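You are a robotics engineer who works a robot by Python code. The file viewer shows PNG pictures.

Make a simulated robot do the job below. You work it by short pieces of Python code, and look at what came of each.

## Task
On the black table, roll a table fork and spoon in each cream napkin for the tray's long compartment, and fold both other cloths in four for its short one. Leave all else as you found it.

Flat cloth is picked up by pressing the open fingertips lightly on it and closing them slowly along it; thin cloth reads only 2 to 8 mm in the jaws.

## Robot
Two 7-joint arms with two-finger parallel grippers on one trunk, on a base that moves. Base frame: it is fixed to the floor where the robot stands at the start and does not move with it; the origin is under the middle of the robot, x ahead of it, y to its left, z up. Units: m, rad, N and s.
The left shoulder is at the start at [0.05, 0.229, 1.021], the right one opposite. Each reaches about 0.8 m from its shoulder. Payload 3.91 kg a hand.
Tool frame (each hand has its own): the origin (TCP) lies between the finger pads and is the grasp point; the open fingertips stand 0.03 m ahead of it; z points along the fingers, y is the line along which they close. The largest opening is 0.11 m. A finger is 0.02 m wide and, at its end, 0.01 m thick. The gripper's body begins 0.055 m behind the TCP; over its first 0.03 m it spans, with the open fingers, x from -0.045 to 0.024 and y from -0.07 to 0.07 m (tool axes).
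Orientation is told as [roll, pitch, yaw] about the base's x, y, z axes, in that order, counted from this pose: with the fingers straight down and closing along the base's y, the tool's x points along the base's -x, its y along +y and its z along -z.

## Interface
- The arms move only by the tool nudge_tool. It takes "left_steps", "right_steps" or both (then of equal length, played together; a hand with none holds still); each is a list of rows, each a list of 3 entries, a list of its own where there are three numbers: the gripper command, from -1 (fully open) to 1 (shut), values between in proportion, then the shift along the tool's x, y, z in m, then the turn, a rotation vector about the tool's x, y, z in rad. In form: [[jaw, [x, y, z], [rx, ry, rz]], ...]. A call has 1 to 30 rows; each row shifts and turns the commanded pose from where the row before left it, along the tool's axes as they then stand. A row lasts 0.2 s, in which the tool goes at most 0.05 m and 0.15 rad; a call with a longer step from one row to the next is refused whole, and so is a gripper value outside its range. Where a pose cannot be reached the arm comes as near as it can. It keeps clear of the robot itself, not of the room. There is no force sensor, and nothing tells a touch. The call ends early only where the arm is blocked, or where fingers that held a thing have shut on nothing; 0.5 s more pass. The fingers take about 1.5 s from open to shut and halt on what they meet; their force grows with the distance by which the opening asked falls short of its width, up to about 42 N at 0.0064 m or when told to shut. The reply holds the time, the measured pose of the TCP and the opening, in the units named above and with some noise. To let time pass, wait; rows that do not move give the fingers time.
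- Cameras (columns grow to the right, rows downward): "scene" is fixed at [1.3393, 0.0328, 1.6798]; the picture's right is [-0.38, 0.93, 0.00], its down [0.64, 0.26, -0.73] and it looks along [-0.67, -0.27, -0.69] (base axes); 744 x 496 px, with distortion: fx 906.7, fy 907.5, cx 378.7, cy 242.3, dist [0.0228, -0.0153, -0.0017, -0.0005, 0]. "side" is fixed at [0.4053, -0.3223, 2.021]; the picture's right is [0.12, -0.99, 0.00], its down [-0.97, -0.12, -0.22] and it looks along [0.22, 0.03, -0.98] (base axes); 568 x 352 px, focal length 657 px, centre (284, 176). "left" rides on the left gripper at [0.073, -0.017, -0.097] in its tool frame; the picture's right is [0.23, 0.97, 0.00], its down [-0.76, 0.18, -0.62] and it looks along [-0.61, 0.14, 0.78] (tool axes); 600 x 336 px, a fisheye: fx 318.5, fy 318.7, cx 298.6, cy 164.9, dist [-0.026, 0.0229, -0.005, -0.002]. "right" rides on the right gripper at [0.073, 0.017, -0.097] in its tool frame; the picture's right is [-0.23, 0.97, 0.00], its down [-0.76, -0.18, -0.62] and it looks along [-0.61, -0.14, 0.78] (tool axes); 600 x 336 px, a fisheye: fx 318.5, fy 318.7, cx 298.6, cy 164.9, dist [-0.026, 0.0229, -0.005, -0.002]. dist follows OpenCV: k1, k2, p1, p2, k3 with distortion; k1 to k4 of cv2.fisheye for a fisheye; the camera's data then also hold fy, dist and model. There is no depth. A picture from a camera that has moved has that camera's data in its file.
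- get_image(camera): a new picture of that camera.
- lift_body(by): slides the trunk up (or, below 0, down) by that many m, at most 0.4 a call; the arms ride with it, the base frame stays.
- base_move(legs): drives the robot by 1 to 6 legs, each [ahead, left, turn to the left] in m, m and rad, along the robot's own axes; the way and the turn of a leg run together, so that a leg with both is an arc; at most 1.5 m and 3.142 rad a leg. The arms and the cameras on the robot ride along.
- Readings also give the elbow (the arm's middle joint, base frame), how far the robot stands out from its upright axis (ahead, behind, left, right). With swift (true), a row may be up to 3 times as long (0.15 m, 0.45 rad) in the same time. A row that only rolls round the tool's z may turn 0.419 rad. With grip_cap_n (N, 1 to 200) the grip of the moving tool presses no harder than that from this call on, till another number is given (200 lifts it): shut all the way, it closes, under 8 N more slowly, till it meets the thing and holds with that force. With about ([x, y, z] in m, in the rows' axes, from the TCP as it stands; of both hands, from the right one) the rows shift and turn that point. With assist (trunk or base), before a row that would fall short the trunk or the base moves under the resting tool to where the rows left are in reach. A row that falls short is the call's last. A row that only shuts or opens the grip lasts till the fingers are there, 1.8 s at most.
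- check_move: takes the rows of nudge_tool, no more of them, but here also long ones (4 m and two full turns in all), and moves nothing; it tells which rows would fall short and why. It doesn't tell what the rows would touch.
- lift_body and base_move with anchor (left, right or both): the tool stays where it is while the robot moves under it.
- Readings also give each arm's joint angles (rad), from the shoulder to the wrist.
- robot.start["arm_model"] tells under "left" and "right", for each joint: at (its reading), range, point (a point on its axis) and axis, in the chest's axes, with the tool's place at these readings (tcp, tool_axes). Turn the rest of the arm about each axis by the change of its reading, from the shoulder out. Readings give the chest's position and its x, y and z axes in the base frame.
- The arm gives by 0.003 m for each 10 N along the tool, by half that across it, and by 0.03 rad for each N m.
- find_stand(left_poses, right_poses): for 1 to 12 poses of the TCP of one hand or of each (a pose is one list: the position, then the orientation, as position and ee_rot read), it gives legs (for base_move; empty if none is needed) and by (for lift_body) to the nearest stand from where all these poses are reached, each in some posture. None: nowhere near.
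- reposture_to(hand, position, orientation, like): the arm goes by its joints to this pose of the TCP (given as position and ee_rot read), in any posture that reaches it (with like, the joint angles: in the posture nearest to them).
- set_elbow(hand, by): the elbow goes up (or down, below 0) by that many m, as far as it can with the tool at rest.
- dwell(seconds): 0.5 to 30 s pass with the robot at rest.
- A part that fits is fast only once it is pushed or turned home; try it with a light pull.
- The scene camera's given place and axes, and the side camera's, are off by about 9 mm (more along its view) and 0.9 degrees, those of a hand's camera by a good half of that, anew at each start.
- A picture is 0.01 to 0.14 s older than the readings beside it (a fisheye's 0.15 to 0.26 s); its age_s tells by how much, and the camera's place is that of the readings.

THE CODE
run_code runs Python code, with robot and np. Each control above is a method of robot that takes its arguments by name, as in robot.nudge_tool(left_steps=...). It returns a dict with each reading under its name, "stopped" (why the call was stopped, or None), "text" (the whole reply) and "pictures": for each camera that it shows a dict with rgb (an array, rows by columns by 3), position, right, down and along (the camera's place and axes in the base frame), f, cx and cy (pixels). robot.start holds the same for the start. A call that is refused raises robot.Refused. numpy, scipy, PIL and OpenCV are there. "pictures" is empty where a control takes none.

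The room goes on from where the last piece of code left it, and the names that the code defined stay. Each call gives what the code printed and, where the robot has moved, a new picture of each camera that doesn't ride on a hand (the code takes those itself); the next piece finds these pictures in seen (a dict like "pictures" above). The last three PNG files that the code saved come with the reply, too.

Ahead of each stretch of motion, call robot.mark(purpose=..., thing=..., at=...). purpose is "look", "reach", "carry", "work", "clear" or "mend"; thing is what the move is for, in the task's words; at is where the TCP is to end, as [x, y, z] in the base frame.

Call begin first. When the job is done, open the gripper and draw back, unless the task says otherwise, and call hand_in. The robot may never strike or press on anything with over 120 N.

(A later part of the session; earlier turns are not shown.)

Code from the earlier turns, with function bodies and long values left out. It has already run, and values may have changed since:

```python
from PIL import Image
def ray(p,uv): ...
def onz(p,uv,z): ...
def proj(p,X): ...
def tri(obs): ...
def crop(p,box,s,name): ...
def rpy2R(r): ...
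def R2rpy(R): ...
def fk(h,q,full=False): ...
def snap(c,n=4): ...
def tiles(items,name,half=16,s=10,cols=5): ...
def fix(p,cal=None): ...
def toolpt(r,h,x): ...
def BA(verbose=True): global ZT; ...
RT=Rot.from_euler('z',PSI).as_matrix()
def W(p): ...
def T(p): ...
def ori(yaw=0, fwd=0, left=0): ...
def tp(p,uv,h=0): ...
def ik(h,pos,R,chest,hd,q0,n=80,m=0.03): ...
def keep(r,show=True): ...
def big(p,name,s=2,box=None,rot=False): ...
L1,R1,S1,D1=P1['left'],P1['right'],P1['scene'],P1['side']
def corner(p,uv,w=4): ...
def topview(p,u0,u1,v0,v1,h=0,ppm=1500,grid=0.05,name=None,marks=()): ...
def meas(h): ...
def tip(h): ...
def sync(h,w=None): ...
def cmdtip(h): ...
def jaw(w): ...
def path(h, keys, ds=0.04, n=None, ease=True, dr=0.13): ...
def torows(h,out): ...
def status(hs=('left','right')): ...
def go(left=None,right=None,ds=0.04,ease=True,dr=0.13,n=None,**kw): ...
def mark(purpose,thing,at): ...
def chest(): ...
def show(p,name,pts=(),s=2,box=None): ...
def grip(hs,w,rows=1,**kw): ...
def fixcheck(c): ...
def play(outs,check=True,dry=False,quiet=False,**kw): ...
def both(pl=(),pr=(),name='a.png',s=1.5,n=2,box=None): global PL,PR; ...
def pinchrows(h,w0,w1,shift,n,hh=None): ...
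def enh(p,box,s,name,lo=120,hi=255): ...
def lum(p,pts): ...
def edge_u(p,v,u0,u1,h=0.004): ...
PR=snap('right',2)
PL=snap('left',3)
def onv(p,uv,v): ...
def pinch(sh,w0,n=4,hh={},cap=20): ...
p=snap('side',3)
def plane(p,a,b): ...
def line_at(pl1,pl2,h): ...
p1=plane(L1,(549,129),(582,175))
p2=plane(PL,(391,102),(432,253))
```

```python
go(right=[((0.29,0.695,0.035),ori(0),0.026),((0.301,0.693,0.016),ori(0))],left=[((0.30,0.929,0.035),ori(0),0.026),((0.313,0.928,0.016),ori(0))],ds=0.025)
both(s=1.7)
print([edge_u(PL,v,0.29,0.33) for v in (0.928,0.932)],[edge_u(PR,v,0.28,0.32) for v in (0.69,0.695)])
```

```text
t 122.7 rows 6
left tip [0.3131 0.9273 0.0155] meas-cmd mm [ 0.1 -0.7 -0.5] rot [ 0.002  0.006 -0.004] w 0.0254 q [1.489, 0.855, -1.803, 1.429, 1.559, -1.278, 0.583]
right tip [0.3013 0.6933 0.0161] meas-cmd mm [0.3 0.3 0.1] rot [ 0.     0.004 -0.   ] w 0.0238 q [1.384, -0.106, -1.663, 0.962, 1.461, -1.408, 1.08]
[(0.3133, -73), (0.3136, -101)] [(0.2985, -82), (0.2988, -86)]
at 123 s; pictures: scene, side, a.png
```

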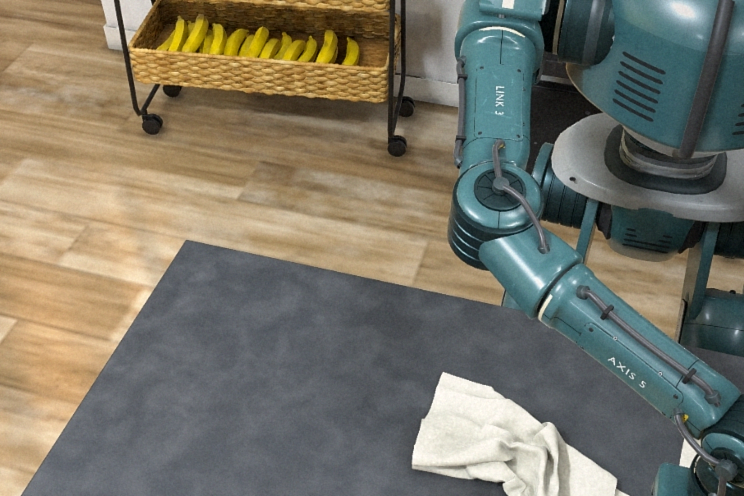

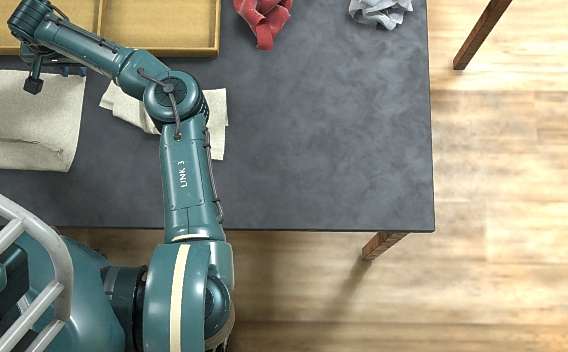

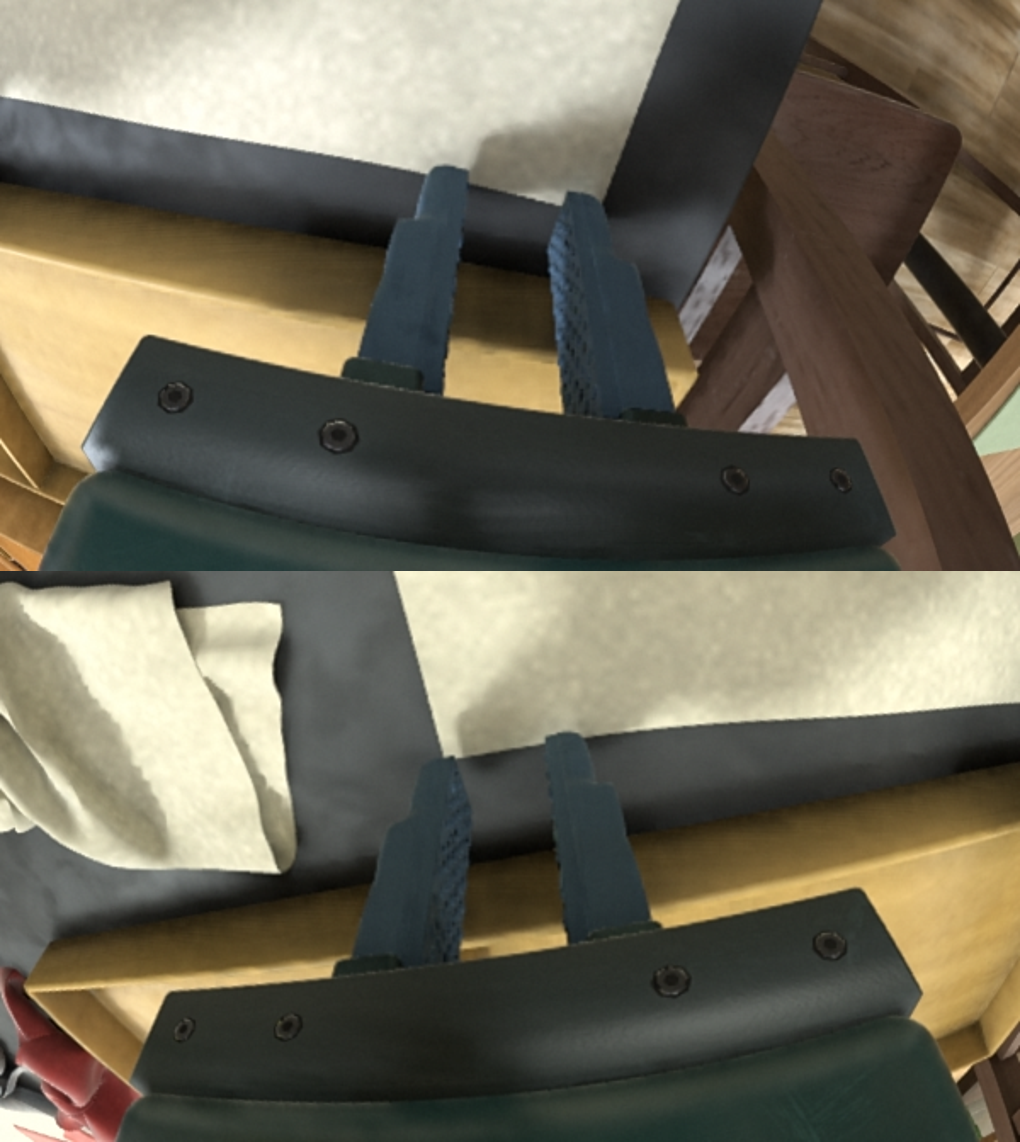

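```python
go(right=[((0.3007,0.693,0.0036),None)],left=[((0.3155,0.928,0.0027),None)],ds=0.008)
mark('work','far corners of the cream napkin',(0.3007,0.703,0.004))
pinch({'right':(0,0.010,0),'left':(0,-0.0105,0)},{'right':0.024,'left':0.025})
both(s=3,box=(150,20,450,220))
```

```text
t 123.7 rows 3
left tip [0.316  0.9273 0.0035] meas-cmd mm [ 0.5 -0.7  0.8] rot [ 0.002  0.004 -0.004] w 0.0254 q [1.463, 0.838, -1.803, 1.4, 1.552, -1.255, 0.572]
right tip [0.3016 0.6932 0.0049] meas-cmd mm [0.9 0.2 1.3] rot [ 0.     0.004 -0.   ] w 0.0238 q [1.363, -0.113, -1.669, 0.941, 1.447, -1.391, 1.07]
t 125.1 rows 5
right tip [0.3011 0.7035 0.0049] meas-cmd mm [0.4 0.5 1.3] rot [-0.     0.002  0.001] w 0.0013 q [1.358, -0.15, -1.665, 0.897, 1.445, -1.395, 1.063]
left tip [0.3154 0.9172 0.0034] meas-cmd mm [-0.1 -0.3  0.7] rot [ 0.002  0.004 -0.004] w 0.0017 q [1.461, 0.824, -1.799, 1.41, 1.545, -1.258, 0.599]
at 125 s; pictures: scene, side, a.png
```

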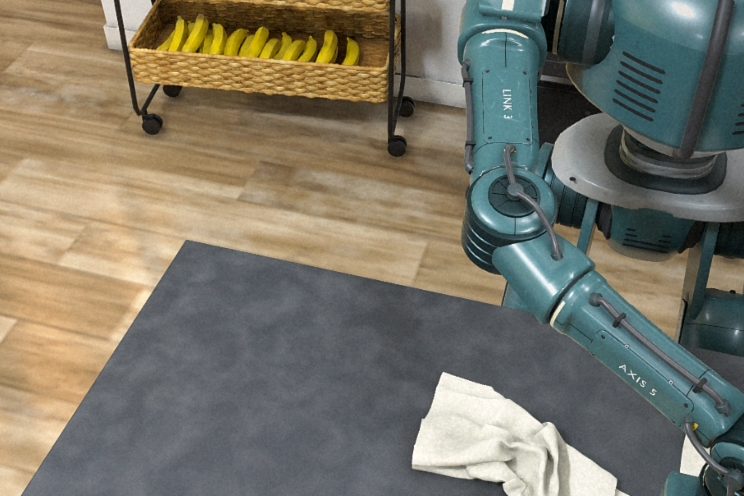

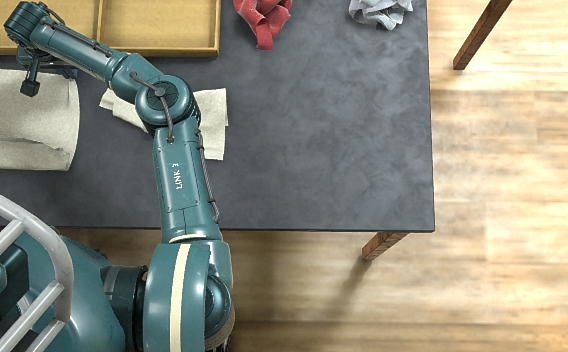

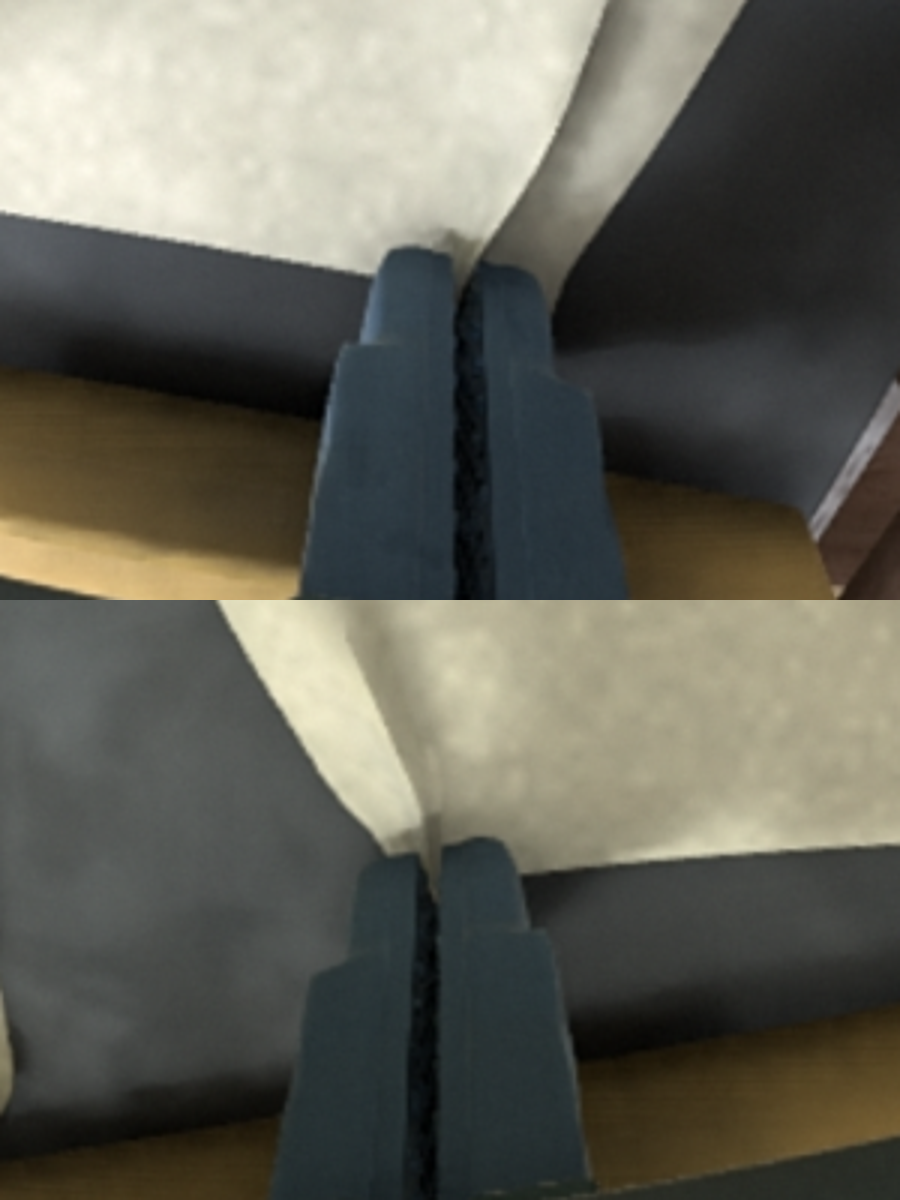

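```python
mark('work','cream napkin',(0.04,0.70,0.012))
go(right=[((0.285,0.7015,0.03),None),((0.225,0.7005,0.09),None),((0.160,0.701,0.132),None)],
   left=[((0.299,0.919,0.03),None),((0.237,0.920,0.093),None),((0.168,0.9205,0.138),None)],ds=0.025)
both(s=1.7)
p=snap('side',3);show(p,'b.png',[],6,(0,70,130,200))
```

```text
t 127.4 rows 10
left tip [0.168  0.9203 0.1377] meas-cmd mm [ 0.  -0.2 -0.3] rot [-0.003  0.004 -0.003] w 0.0017 q [1.765, 1.26, -1.749, 2.131, 1.628, -1.545, 0.866]
right tip [0.1608 0.7008 0.1323] meas-cmd mm [ 0.8 -0.2  0.3] rot [-0.003  0.002 -0.   ] w 0.0017 q [1.587, 0.028, -1.566, 1.649, 1.588, -1.578, 1.618]
at 128 s; pictures: scene, side, a.png, b.png
```

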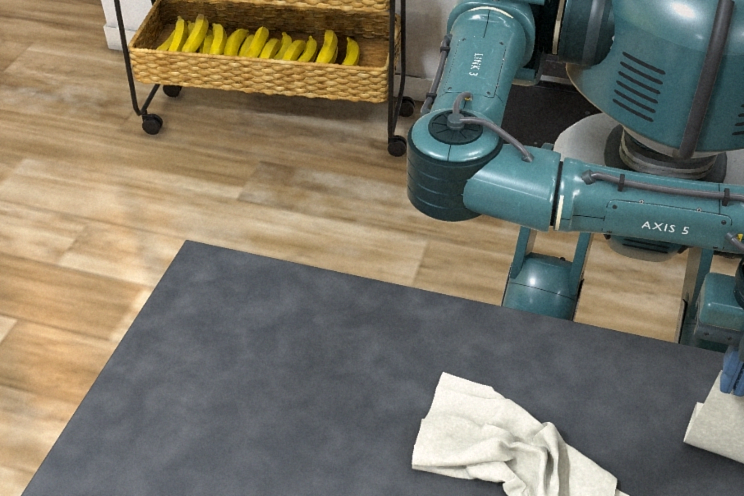

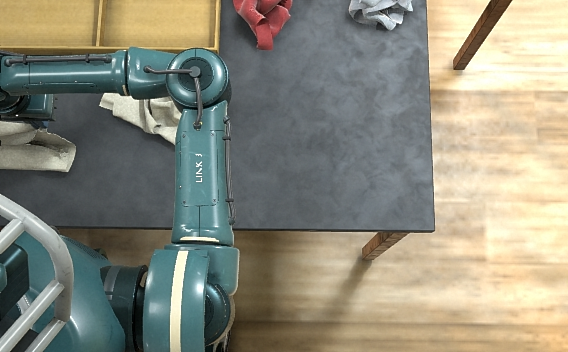

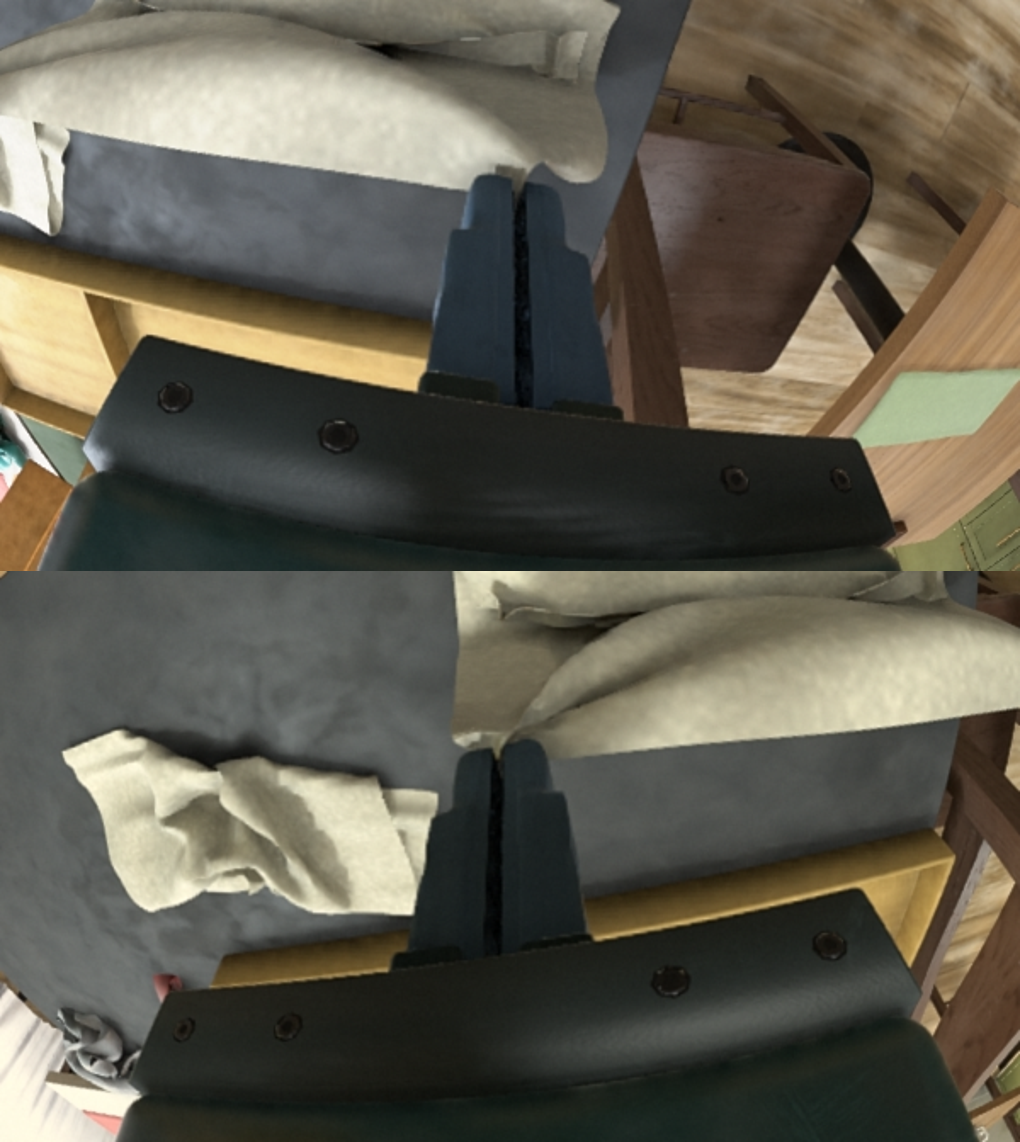

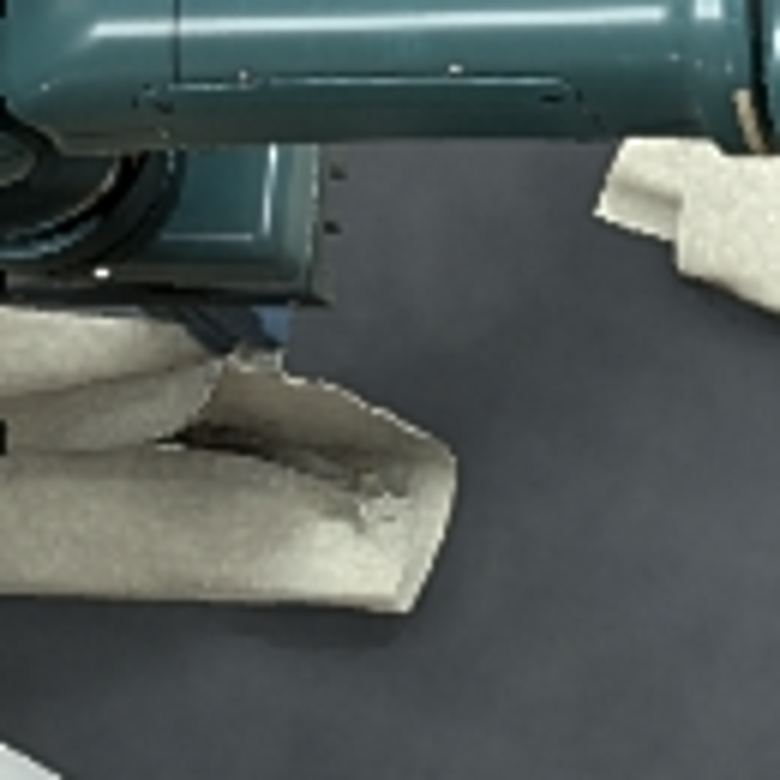

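```python
go(right=[((0.105,0.701,0.113),None),((0.066,0.701,0.062),None),((0.054,0.701,0.018),None)],
   left=[((0.108,0.9205,0.116),None),((0.066,0.9205,0.062),None),((0.052,0.9205,0.018),None)],ds=0.022)
both(s=1.7)
p=snap('side',3);show(p,'b.png',[],6,(0,100,130,230))
```

```text
t 130.0 rows 10
left tip [0.0517 0.9205 0.0177] meas-cmd mm [-0.3  0.  -0.3] rot [-0.002  0.005 -0.005] w 0.0017 q [1.445, 1.487, -1.941, 2.452, 1.175, -1.274, 1.028]
right tip [0.055  0.7015 0.018 ] meas-cmd mm [1.  0.5 0. ] rot [ 0.003  0.003 -0.001] w 0.0017 q [1.396, -0.033, -1.798, 1.888, 1.335, -1.414, 1.957]
at 130 s; pictures: scene, side, a.png, b.png
```

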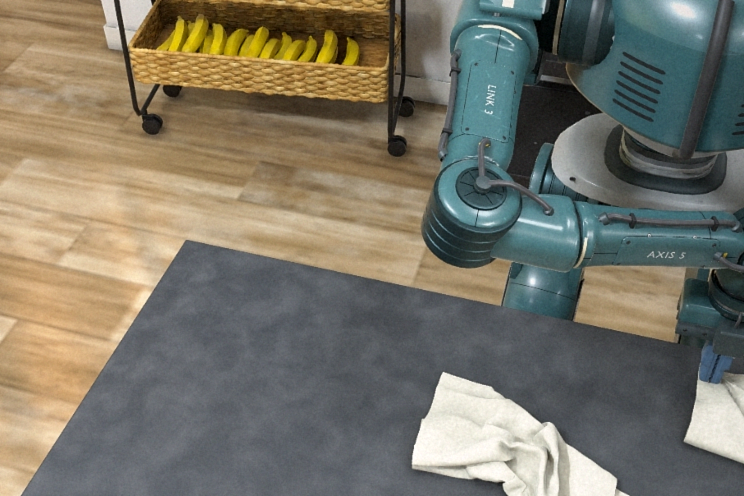

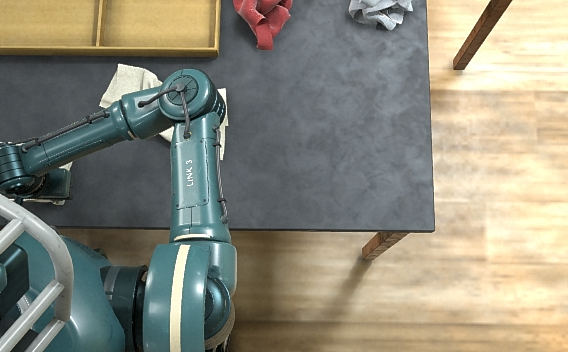

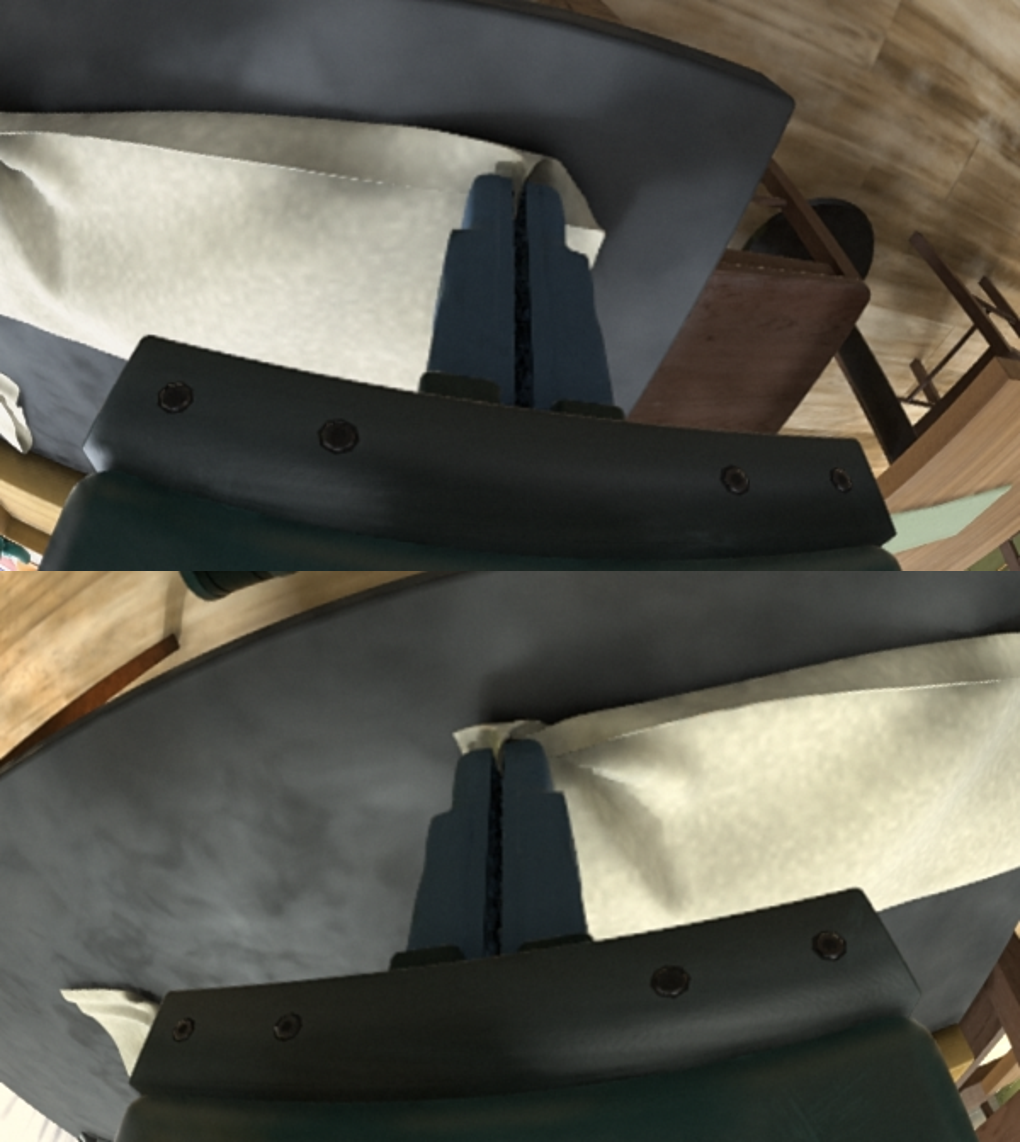

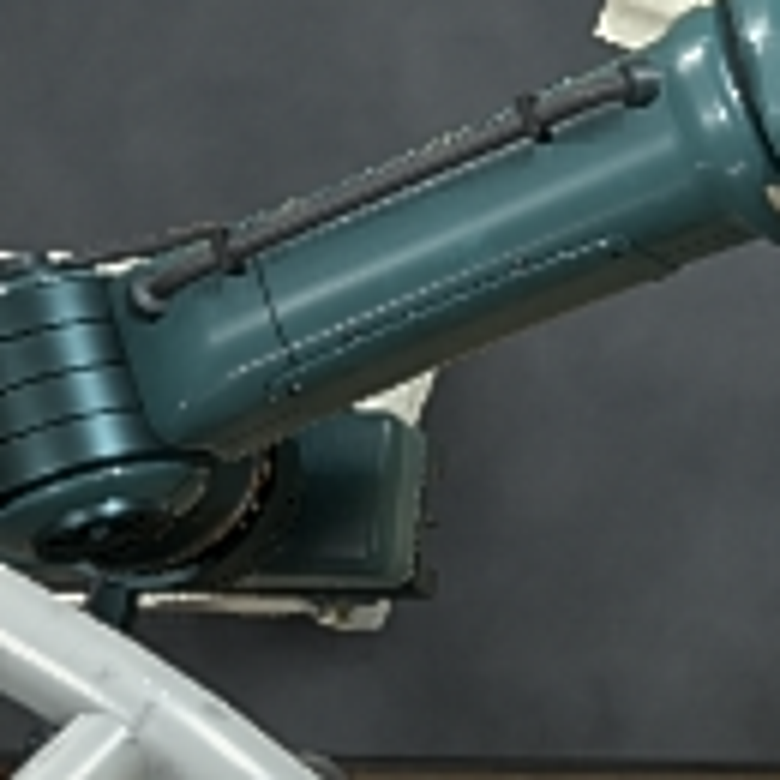

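```python
grip(['left','right'],0.018,quiet=True)
mark('reach','ends of the napkin roll',(0.103,0.703,0.004))
go(right=[((0.056,0.701,0.042),ori(5),0.022),((0.09,0.70,0.06),ori(55),0.034),((0.103,0.703,0.045),ori(90),0.036)],
   left=[((0.056,0.922,0.042),ori(5),0.022),((0.095,0.935,0.06),ori(55),0.034),((0.108,0.943,0.045),ori(90),0.036)],ds=0.03)
both(s=2,n=4)
p=snap('side',3);show(p,'b.png',[],6,(0,100,130,230))
```

```text
t 134.2 rows 14
left tip [0.1088 0.9437 0.0451] meas-cmd mm [0.8 0.7 0.1] rot [-0.002  0.    -0.   ] w 0.0356 q [1.609, 1.44, -1.923, 2.283, 1.367, -1.332, 2.44]
right tip [0.104  0.7032 0.0453] meas-cmd mm [1.  0.2 0.3] rot [ 0.002  0.002 -0.003] w 0.0366 q [1.506, -0.009, -1.77, 1.785, 1.466, -1.391, 0.239]
at 134 s; pictures: scene, side, a.png, b.png
```

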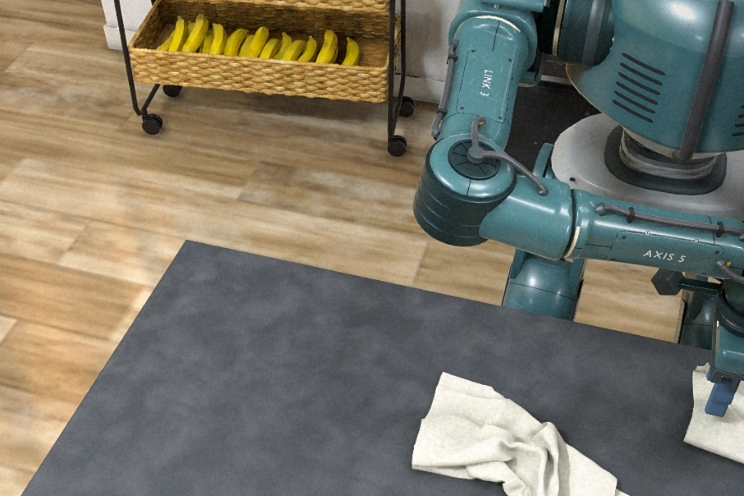

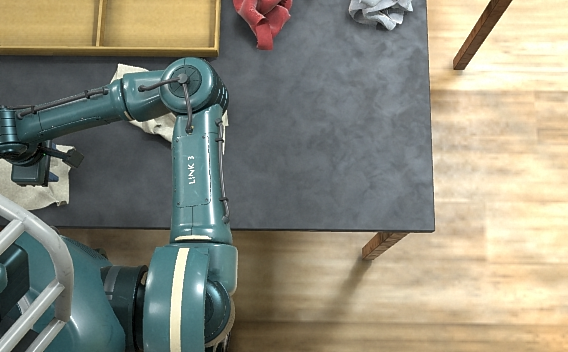

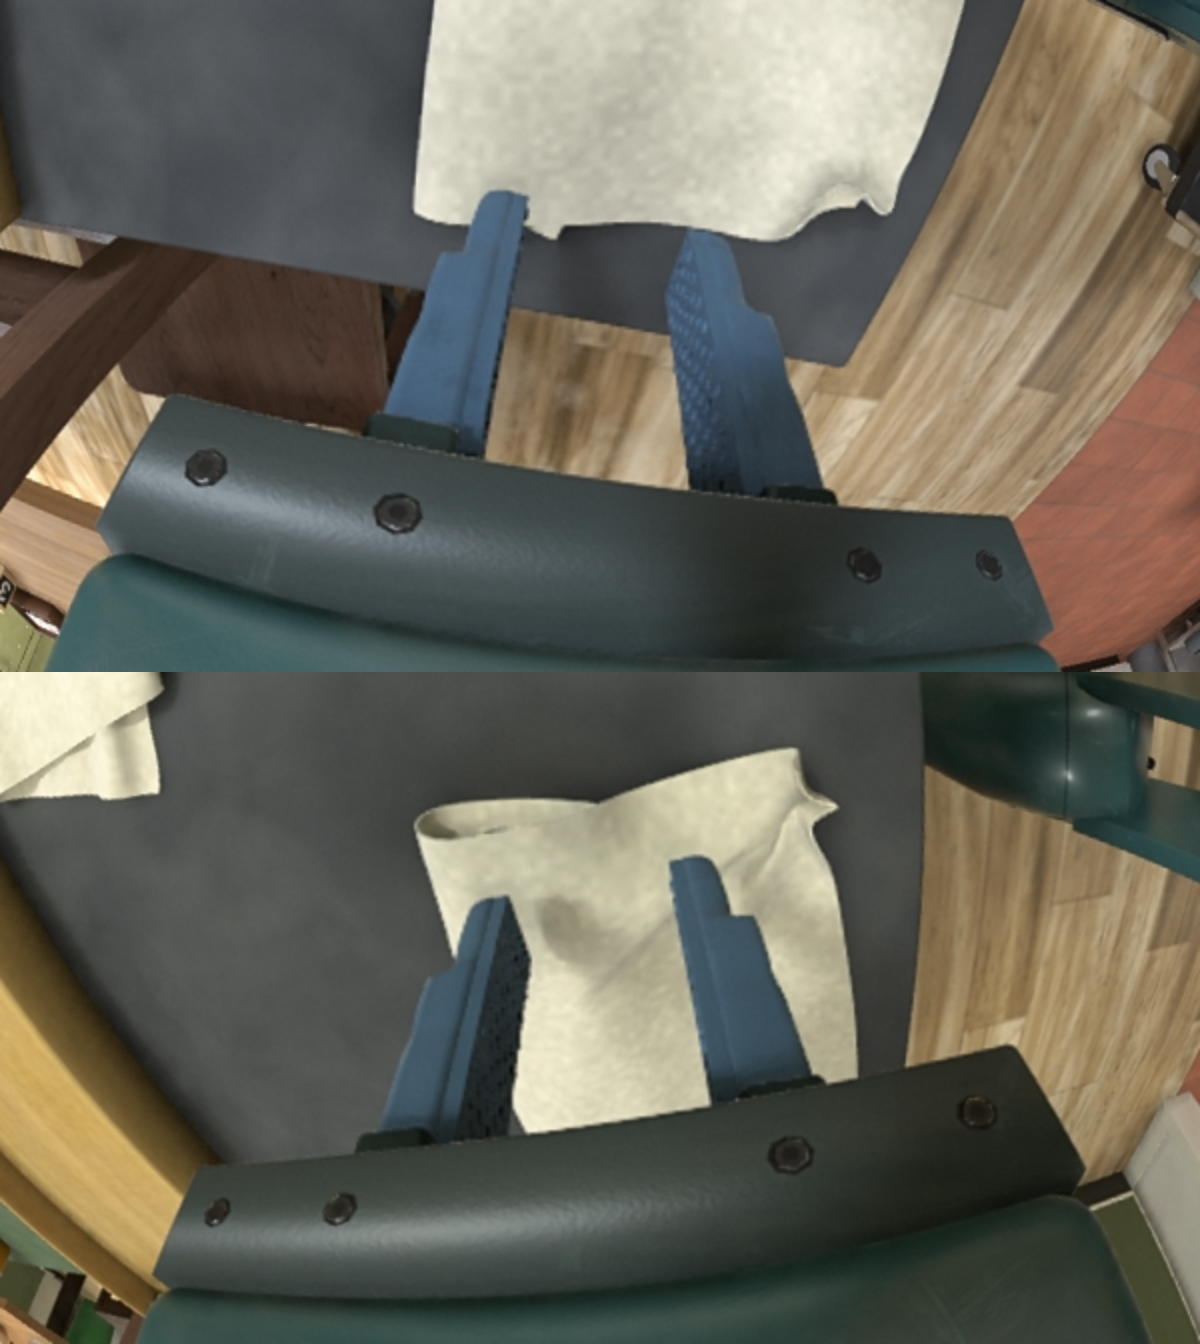

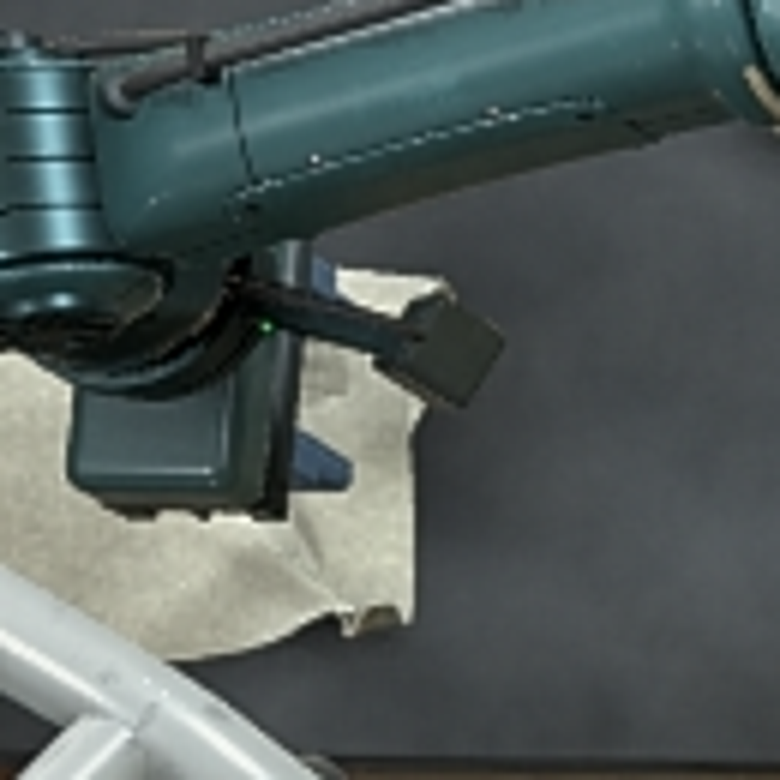

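```python
a=topview(PL,0.0,0.2,0.86,1.0,h=0.006,ppm=4500,grid=0.02);b=topview(PR,0.0,0.2,0.66,0.80,h=0.006,ppm=4500,grid=0.02)
def hcat(ims,name):
    c=Image.new('RGB',(sum(i.width for i in ims),max(i.height for i in ims)));x=0
    for i in ims: c.paste(i,(x,0));x+=i.width
    c.save(name)
hcat([a,b],'a.png')
enh(PR,(195,25,435,125),5,'b.png',90,245)
```

```text
at 134 s; pictures: a.png, b.png
```

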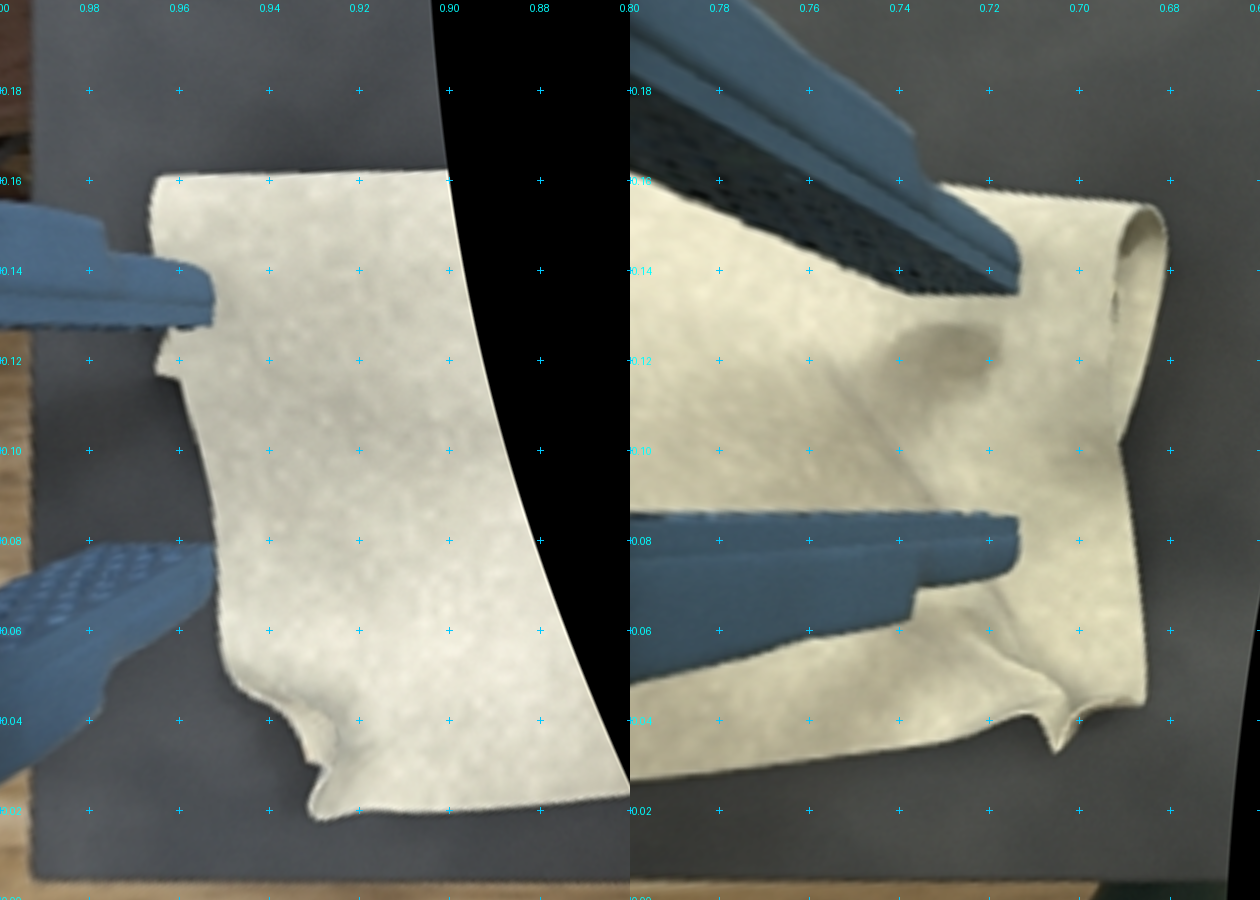

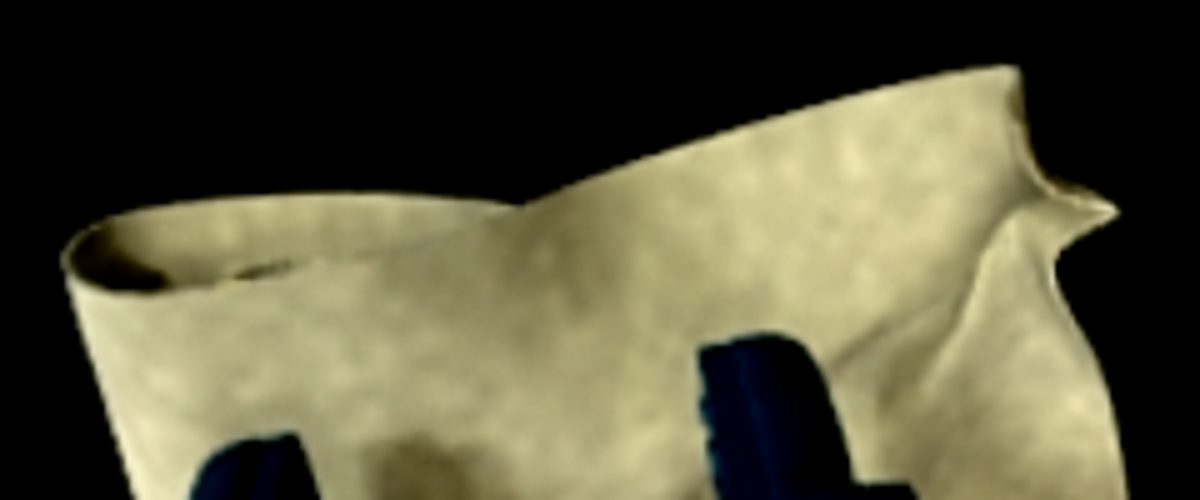

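```python
go(right=[((0.105,0.702,0.0048),ori(90,3),0.036)],left=[((0.120,0.946,0.0042),ori(90,3),0.036)],ds=0.013)
both(s=1.7)
```

```text
t 135.8 rows 5
left tip [0.1198 0.9461 0.0055] meas-cmd mm [-0.2  0.1  1.3] rot [-0.004  0.003 -0.002] w 0.0356 q [1.506, 1.401, -1.97, 2.224, 1.23, -1.182, 2.466]
right tip [0.1056 0.703  0.0061] meas-cmd mm [0.6 1.  1.3] rot [-0.002  0.    -0.003] w 0.0356 q [1.456, -0.035, -1.866, 1.766, 1.344, -1.328, 0.284]
at 136 s; pictures: scene, side, a.png
```

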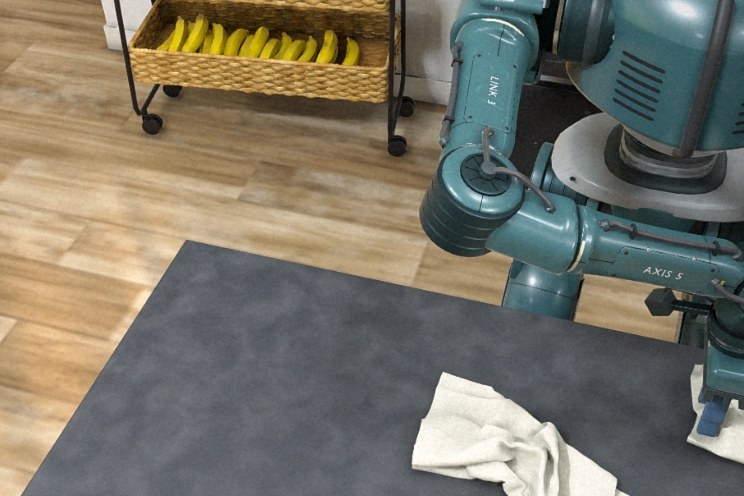

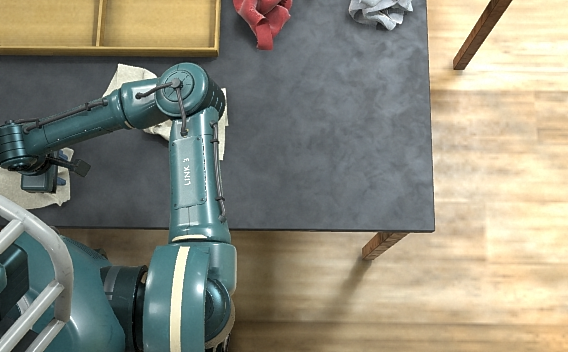

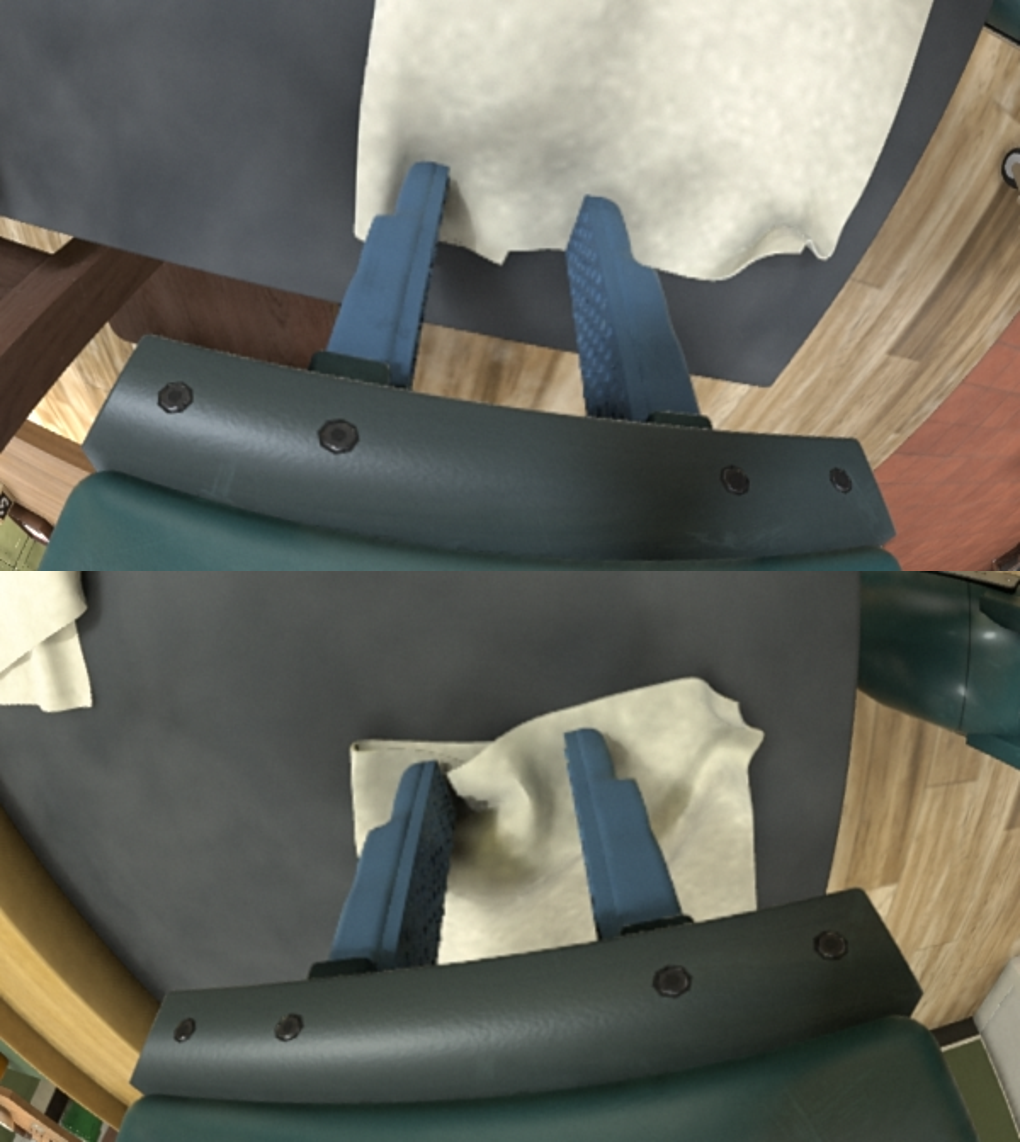

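```python
mark('work','ends of the napkin roll',(0.12,0.702,0.005))
pinch({'right':(0.014,0,0),'left':(0.014,0,0)},0.036,n=5,cap=30)
both(s=3,box=(150,20,450,220))
```

```text
t 138.0 rows 6
right tip [0.1192 0.7027 0.0057] meas-cmd mm [0.2 0.7 0.9] rot [ 0.003 -0.004 -0.002] w 0.0026 q [1.456, -0.024, -1.861, 1.735, 1.349, -1.319, 0.241]
left tip [0.1343 0.9454 0.0053] meas-cmd mm [ 0.3 -0.6  1.1] rot [-0.004  0.    -0.002] w 0.0066 q [1.504, 1.365, -1.955, 2.18, 1.251, -1.18, 2.456]
at 138 s; pictures: scene, side, a.png
```

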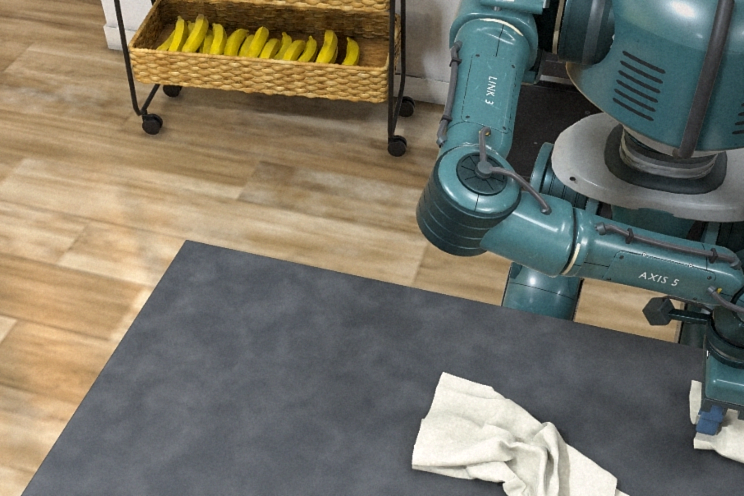

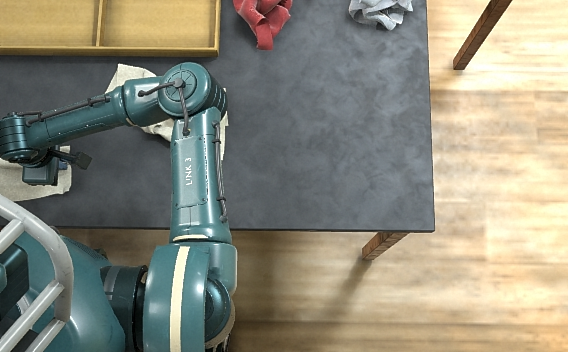

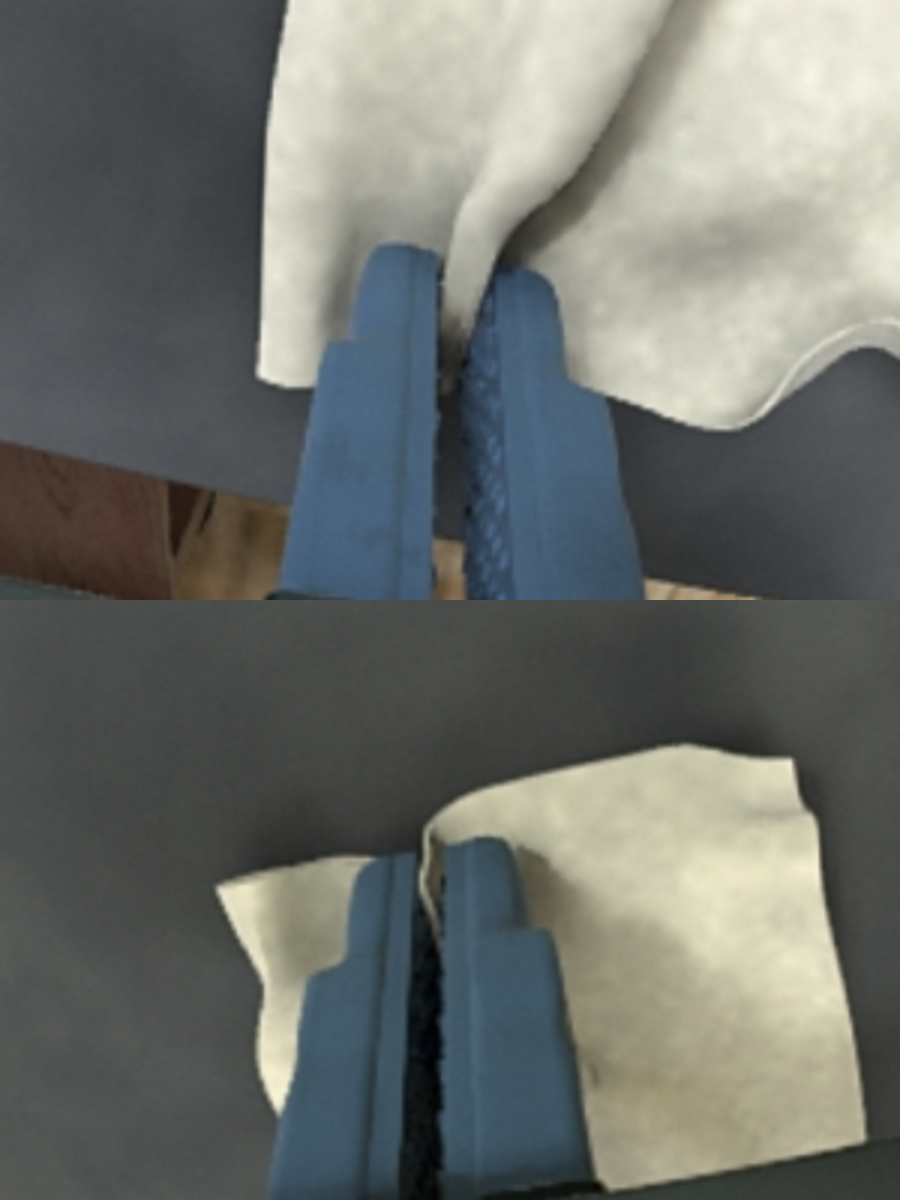

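```python
go(right=[((0.124,0.702,0.032),None)],left=[((0.138,0.946,0.032),None)],ds=0.012)
both(s=2,n=3)
p=snap('scene',3);show(p,'b.png',[],8,(660,360,744,480))
```

```text
t 139.3 rows 4
left tip [0.1385 0.9463 0.0321] meas-cmd mm [0.5 0.3 0.1] rot [-0.004  0.001 -0.002] w 0.0066 q [1.55, 1.388, -1.904, 2.201, 1.316, -1.253, 2.428]
right tip [0.1245 0.703  0.0322] meas-cmd mm [0.5 1.  0.2] rot [ 0.002 -0.004 -0.002] w 0.0026 q [1.497, -0.012, -1.81, 1.751, 1.398, -1.361, 0.223]
at 139 s; pictures: scene, side, a.png, b.png
```

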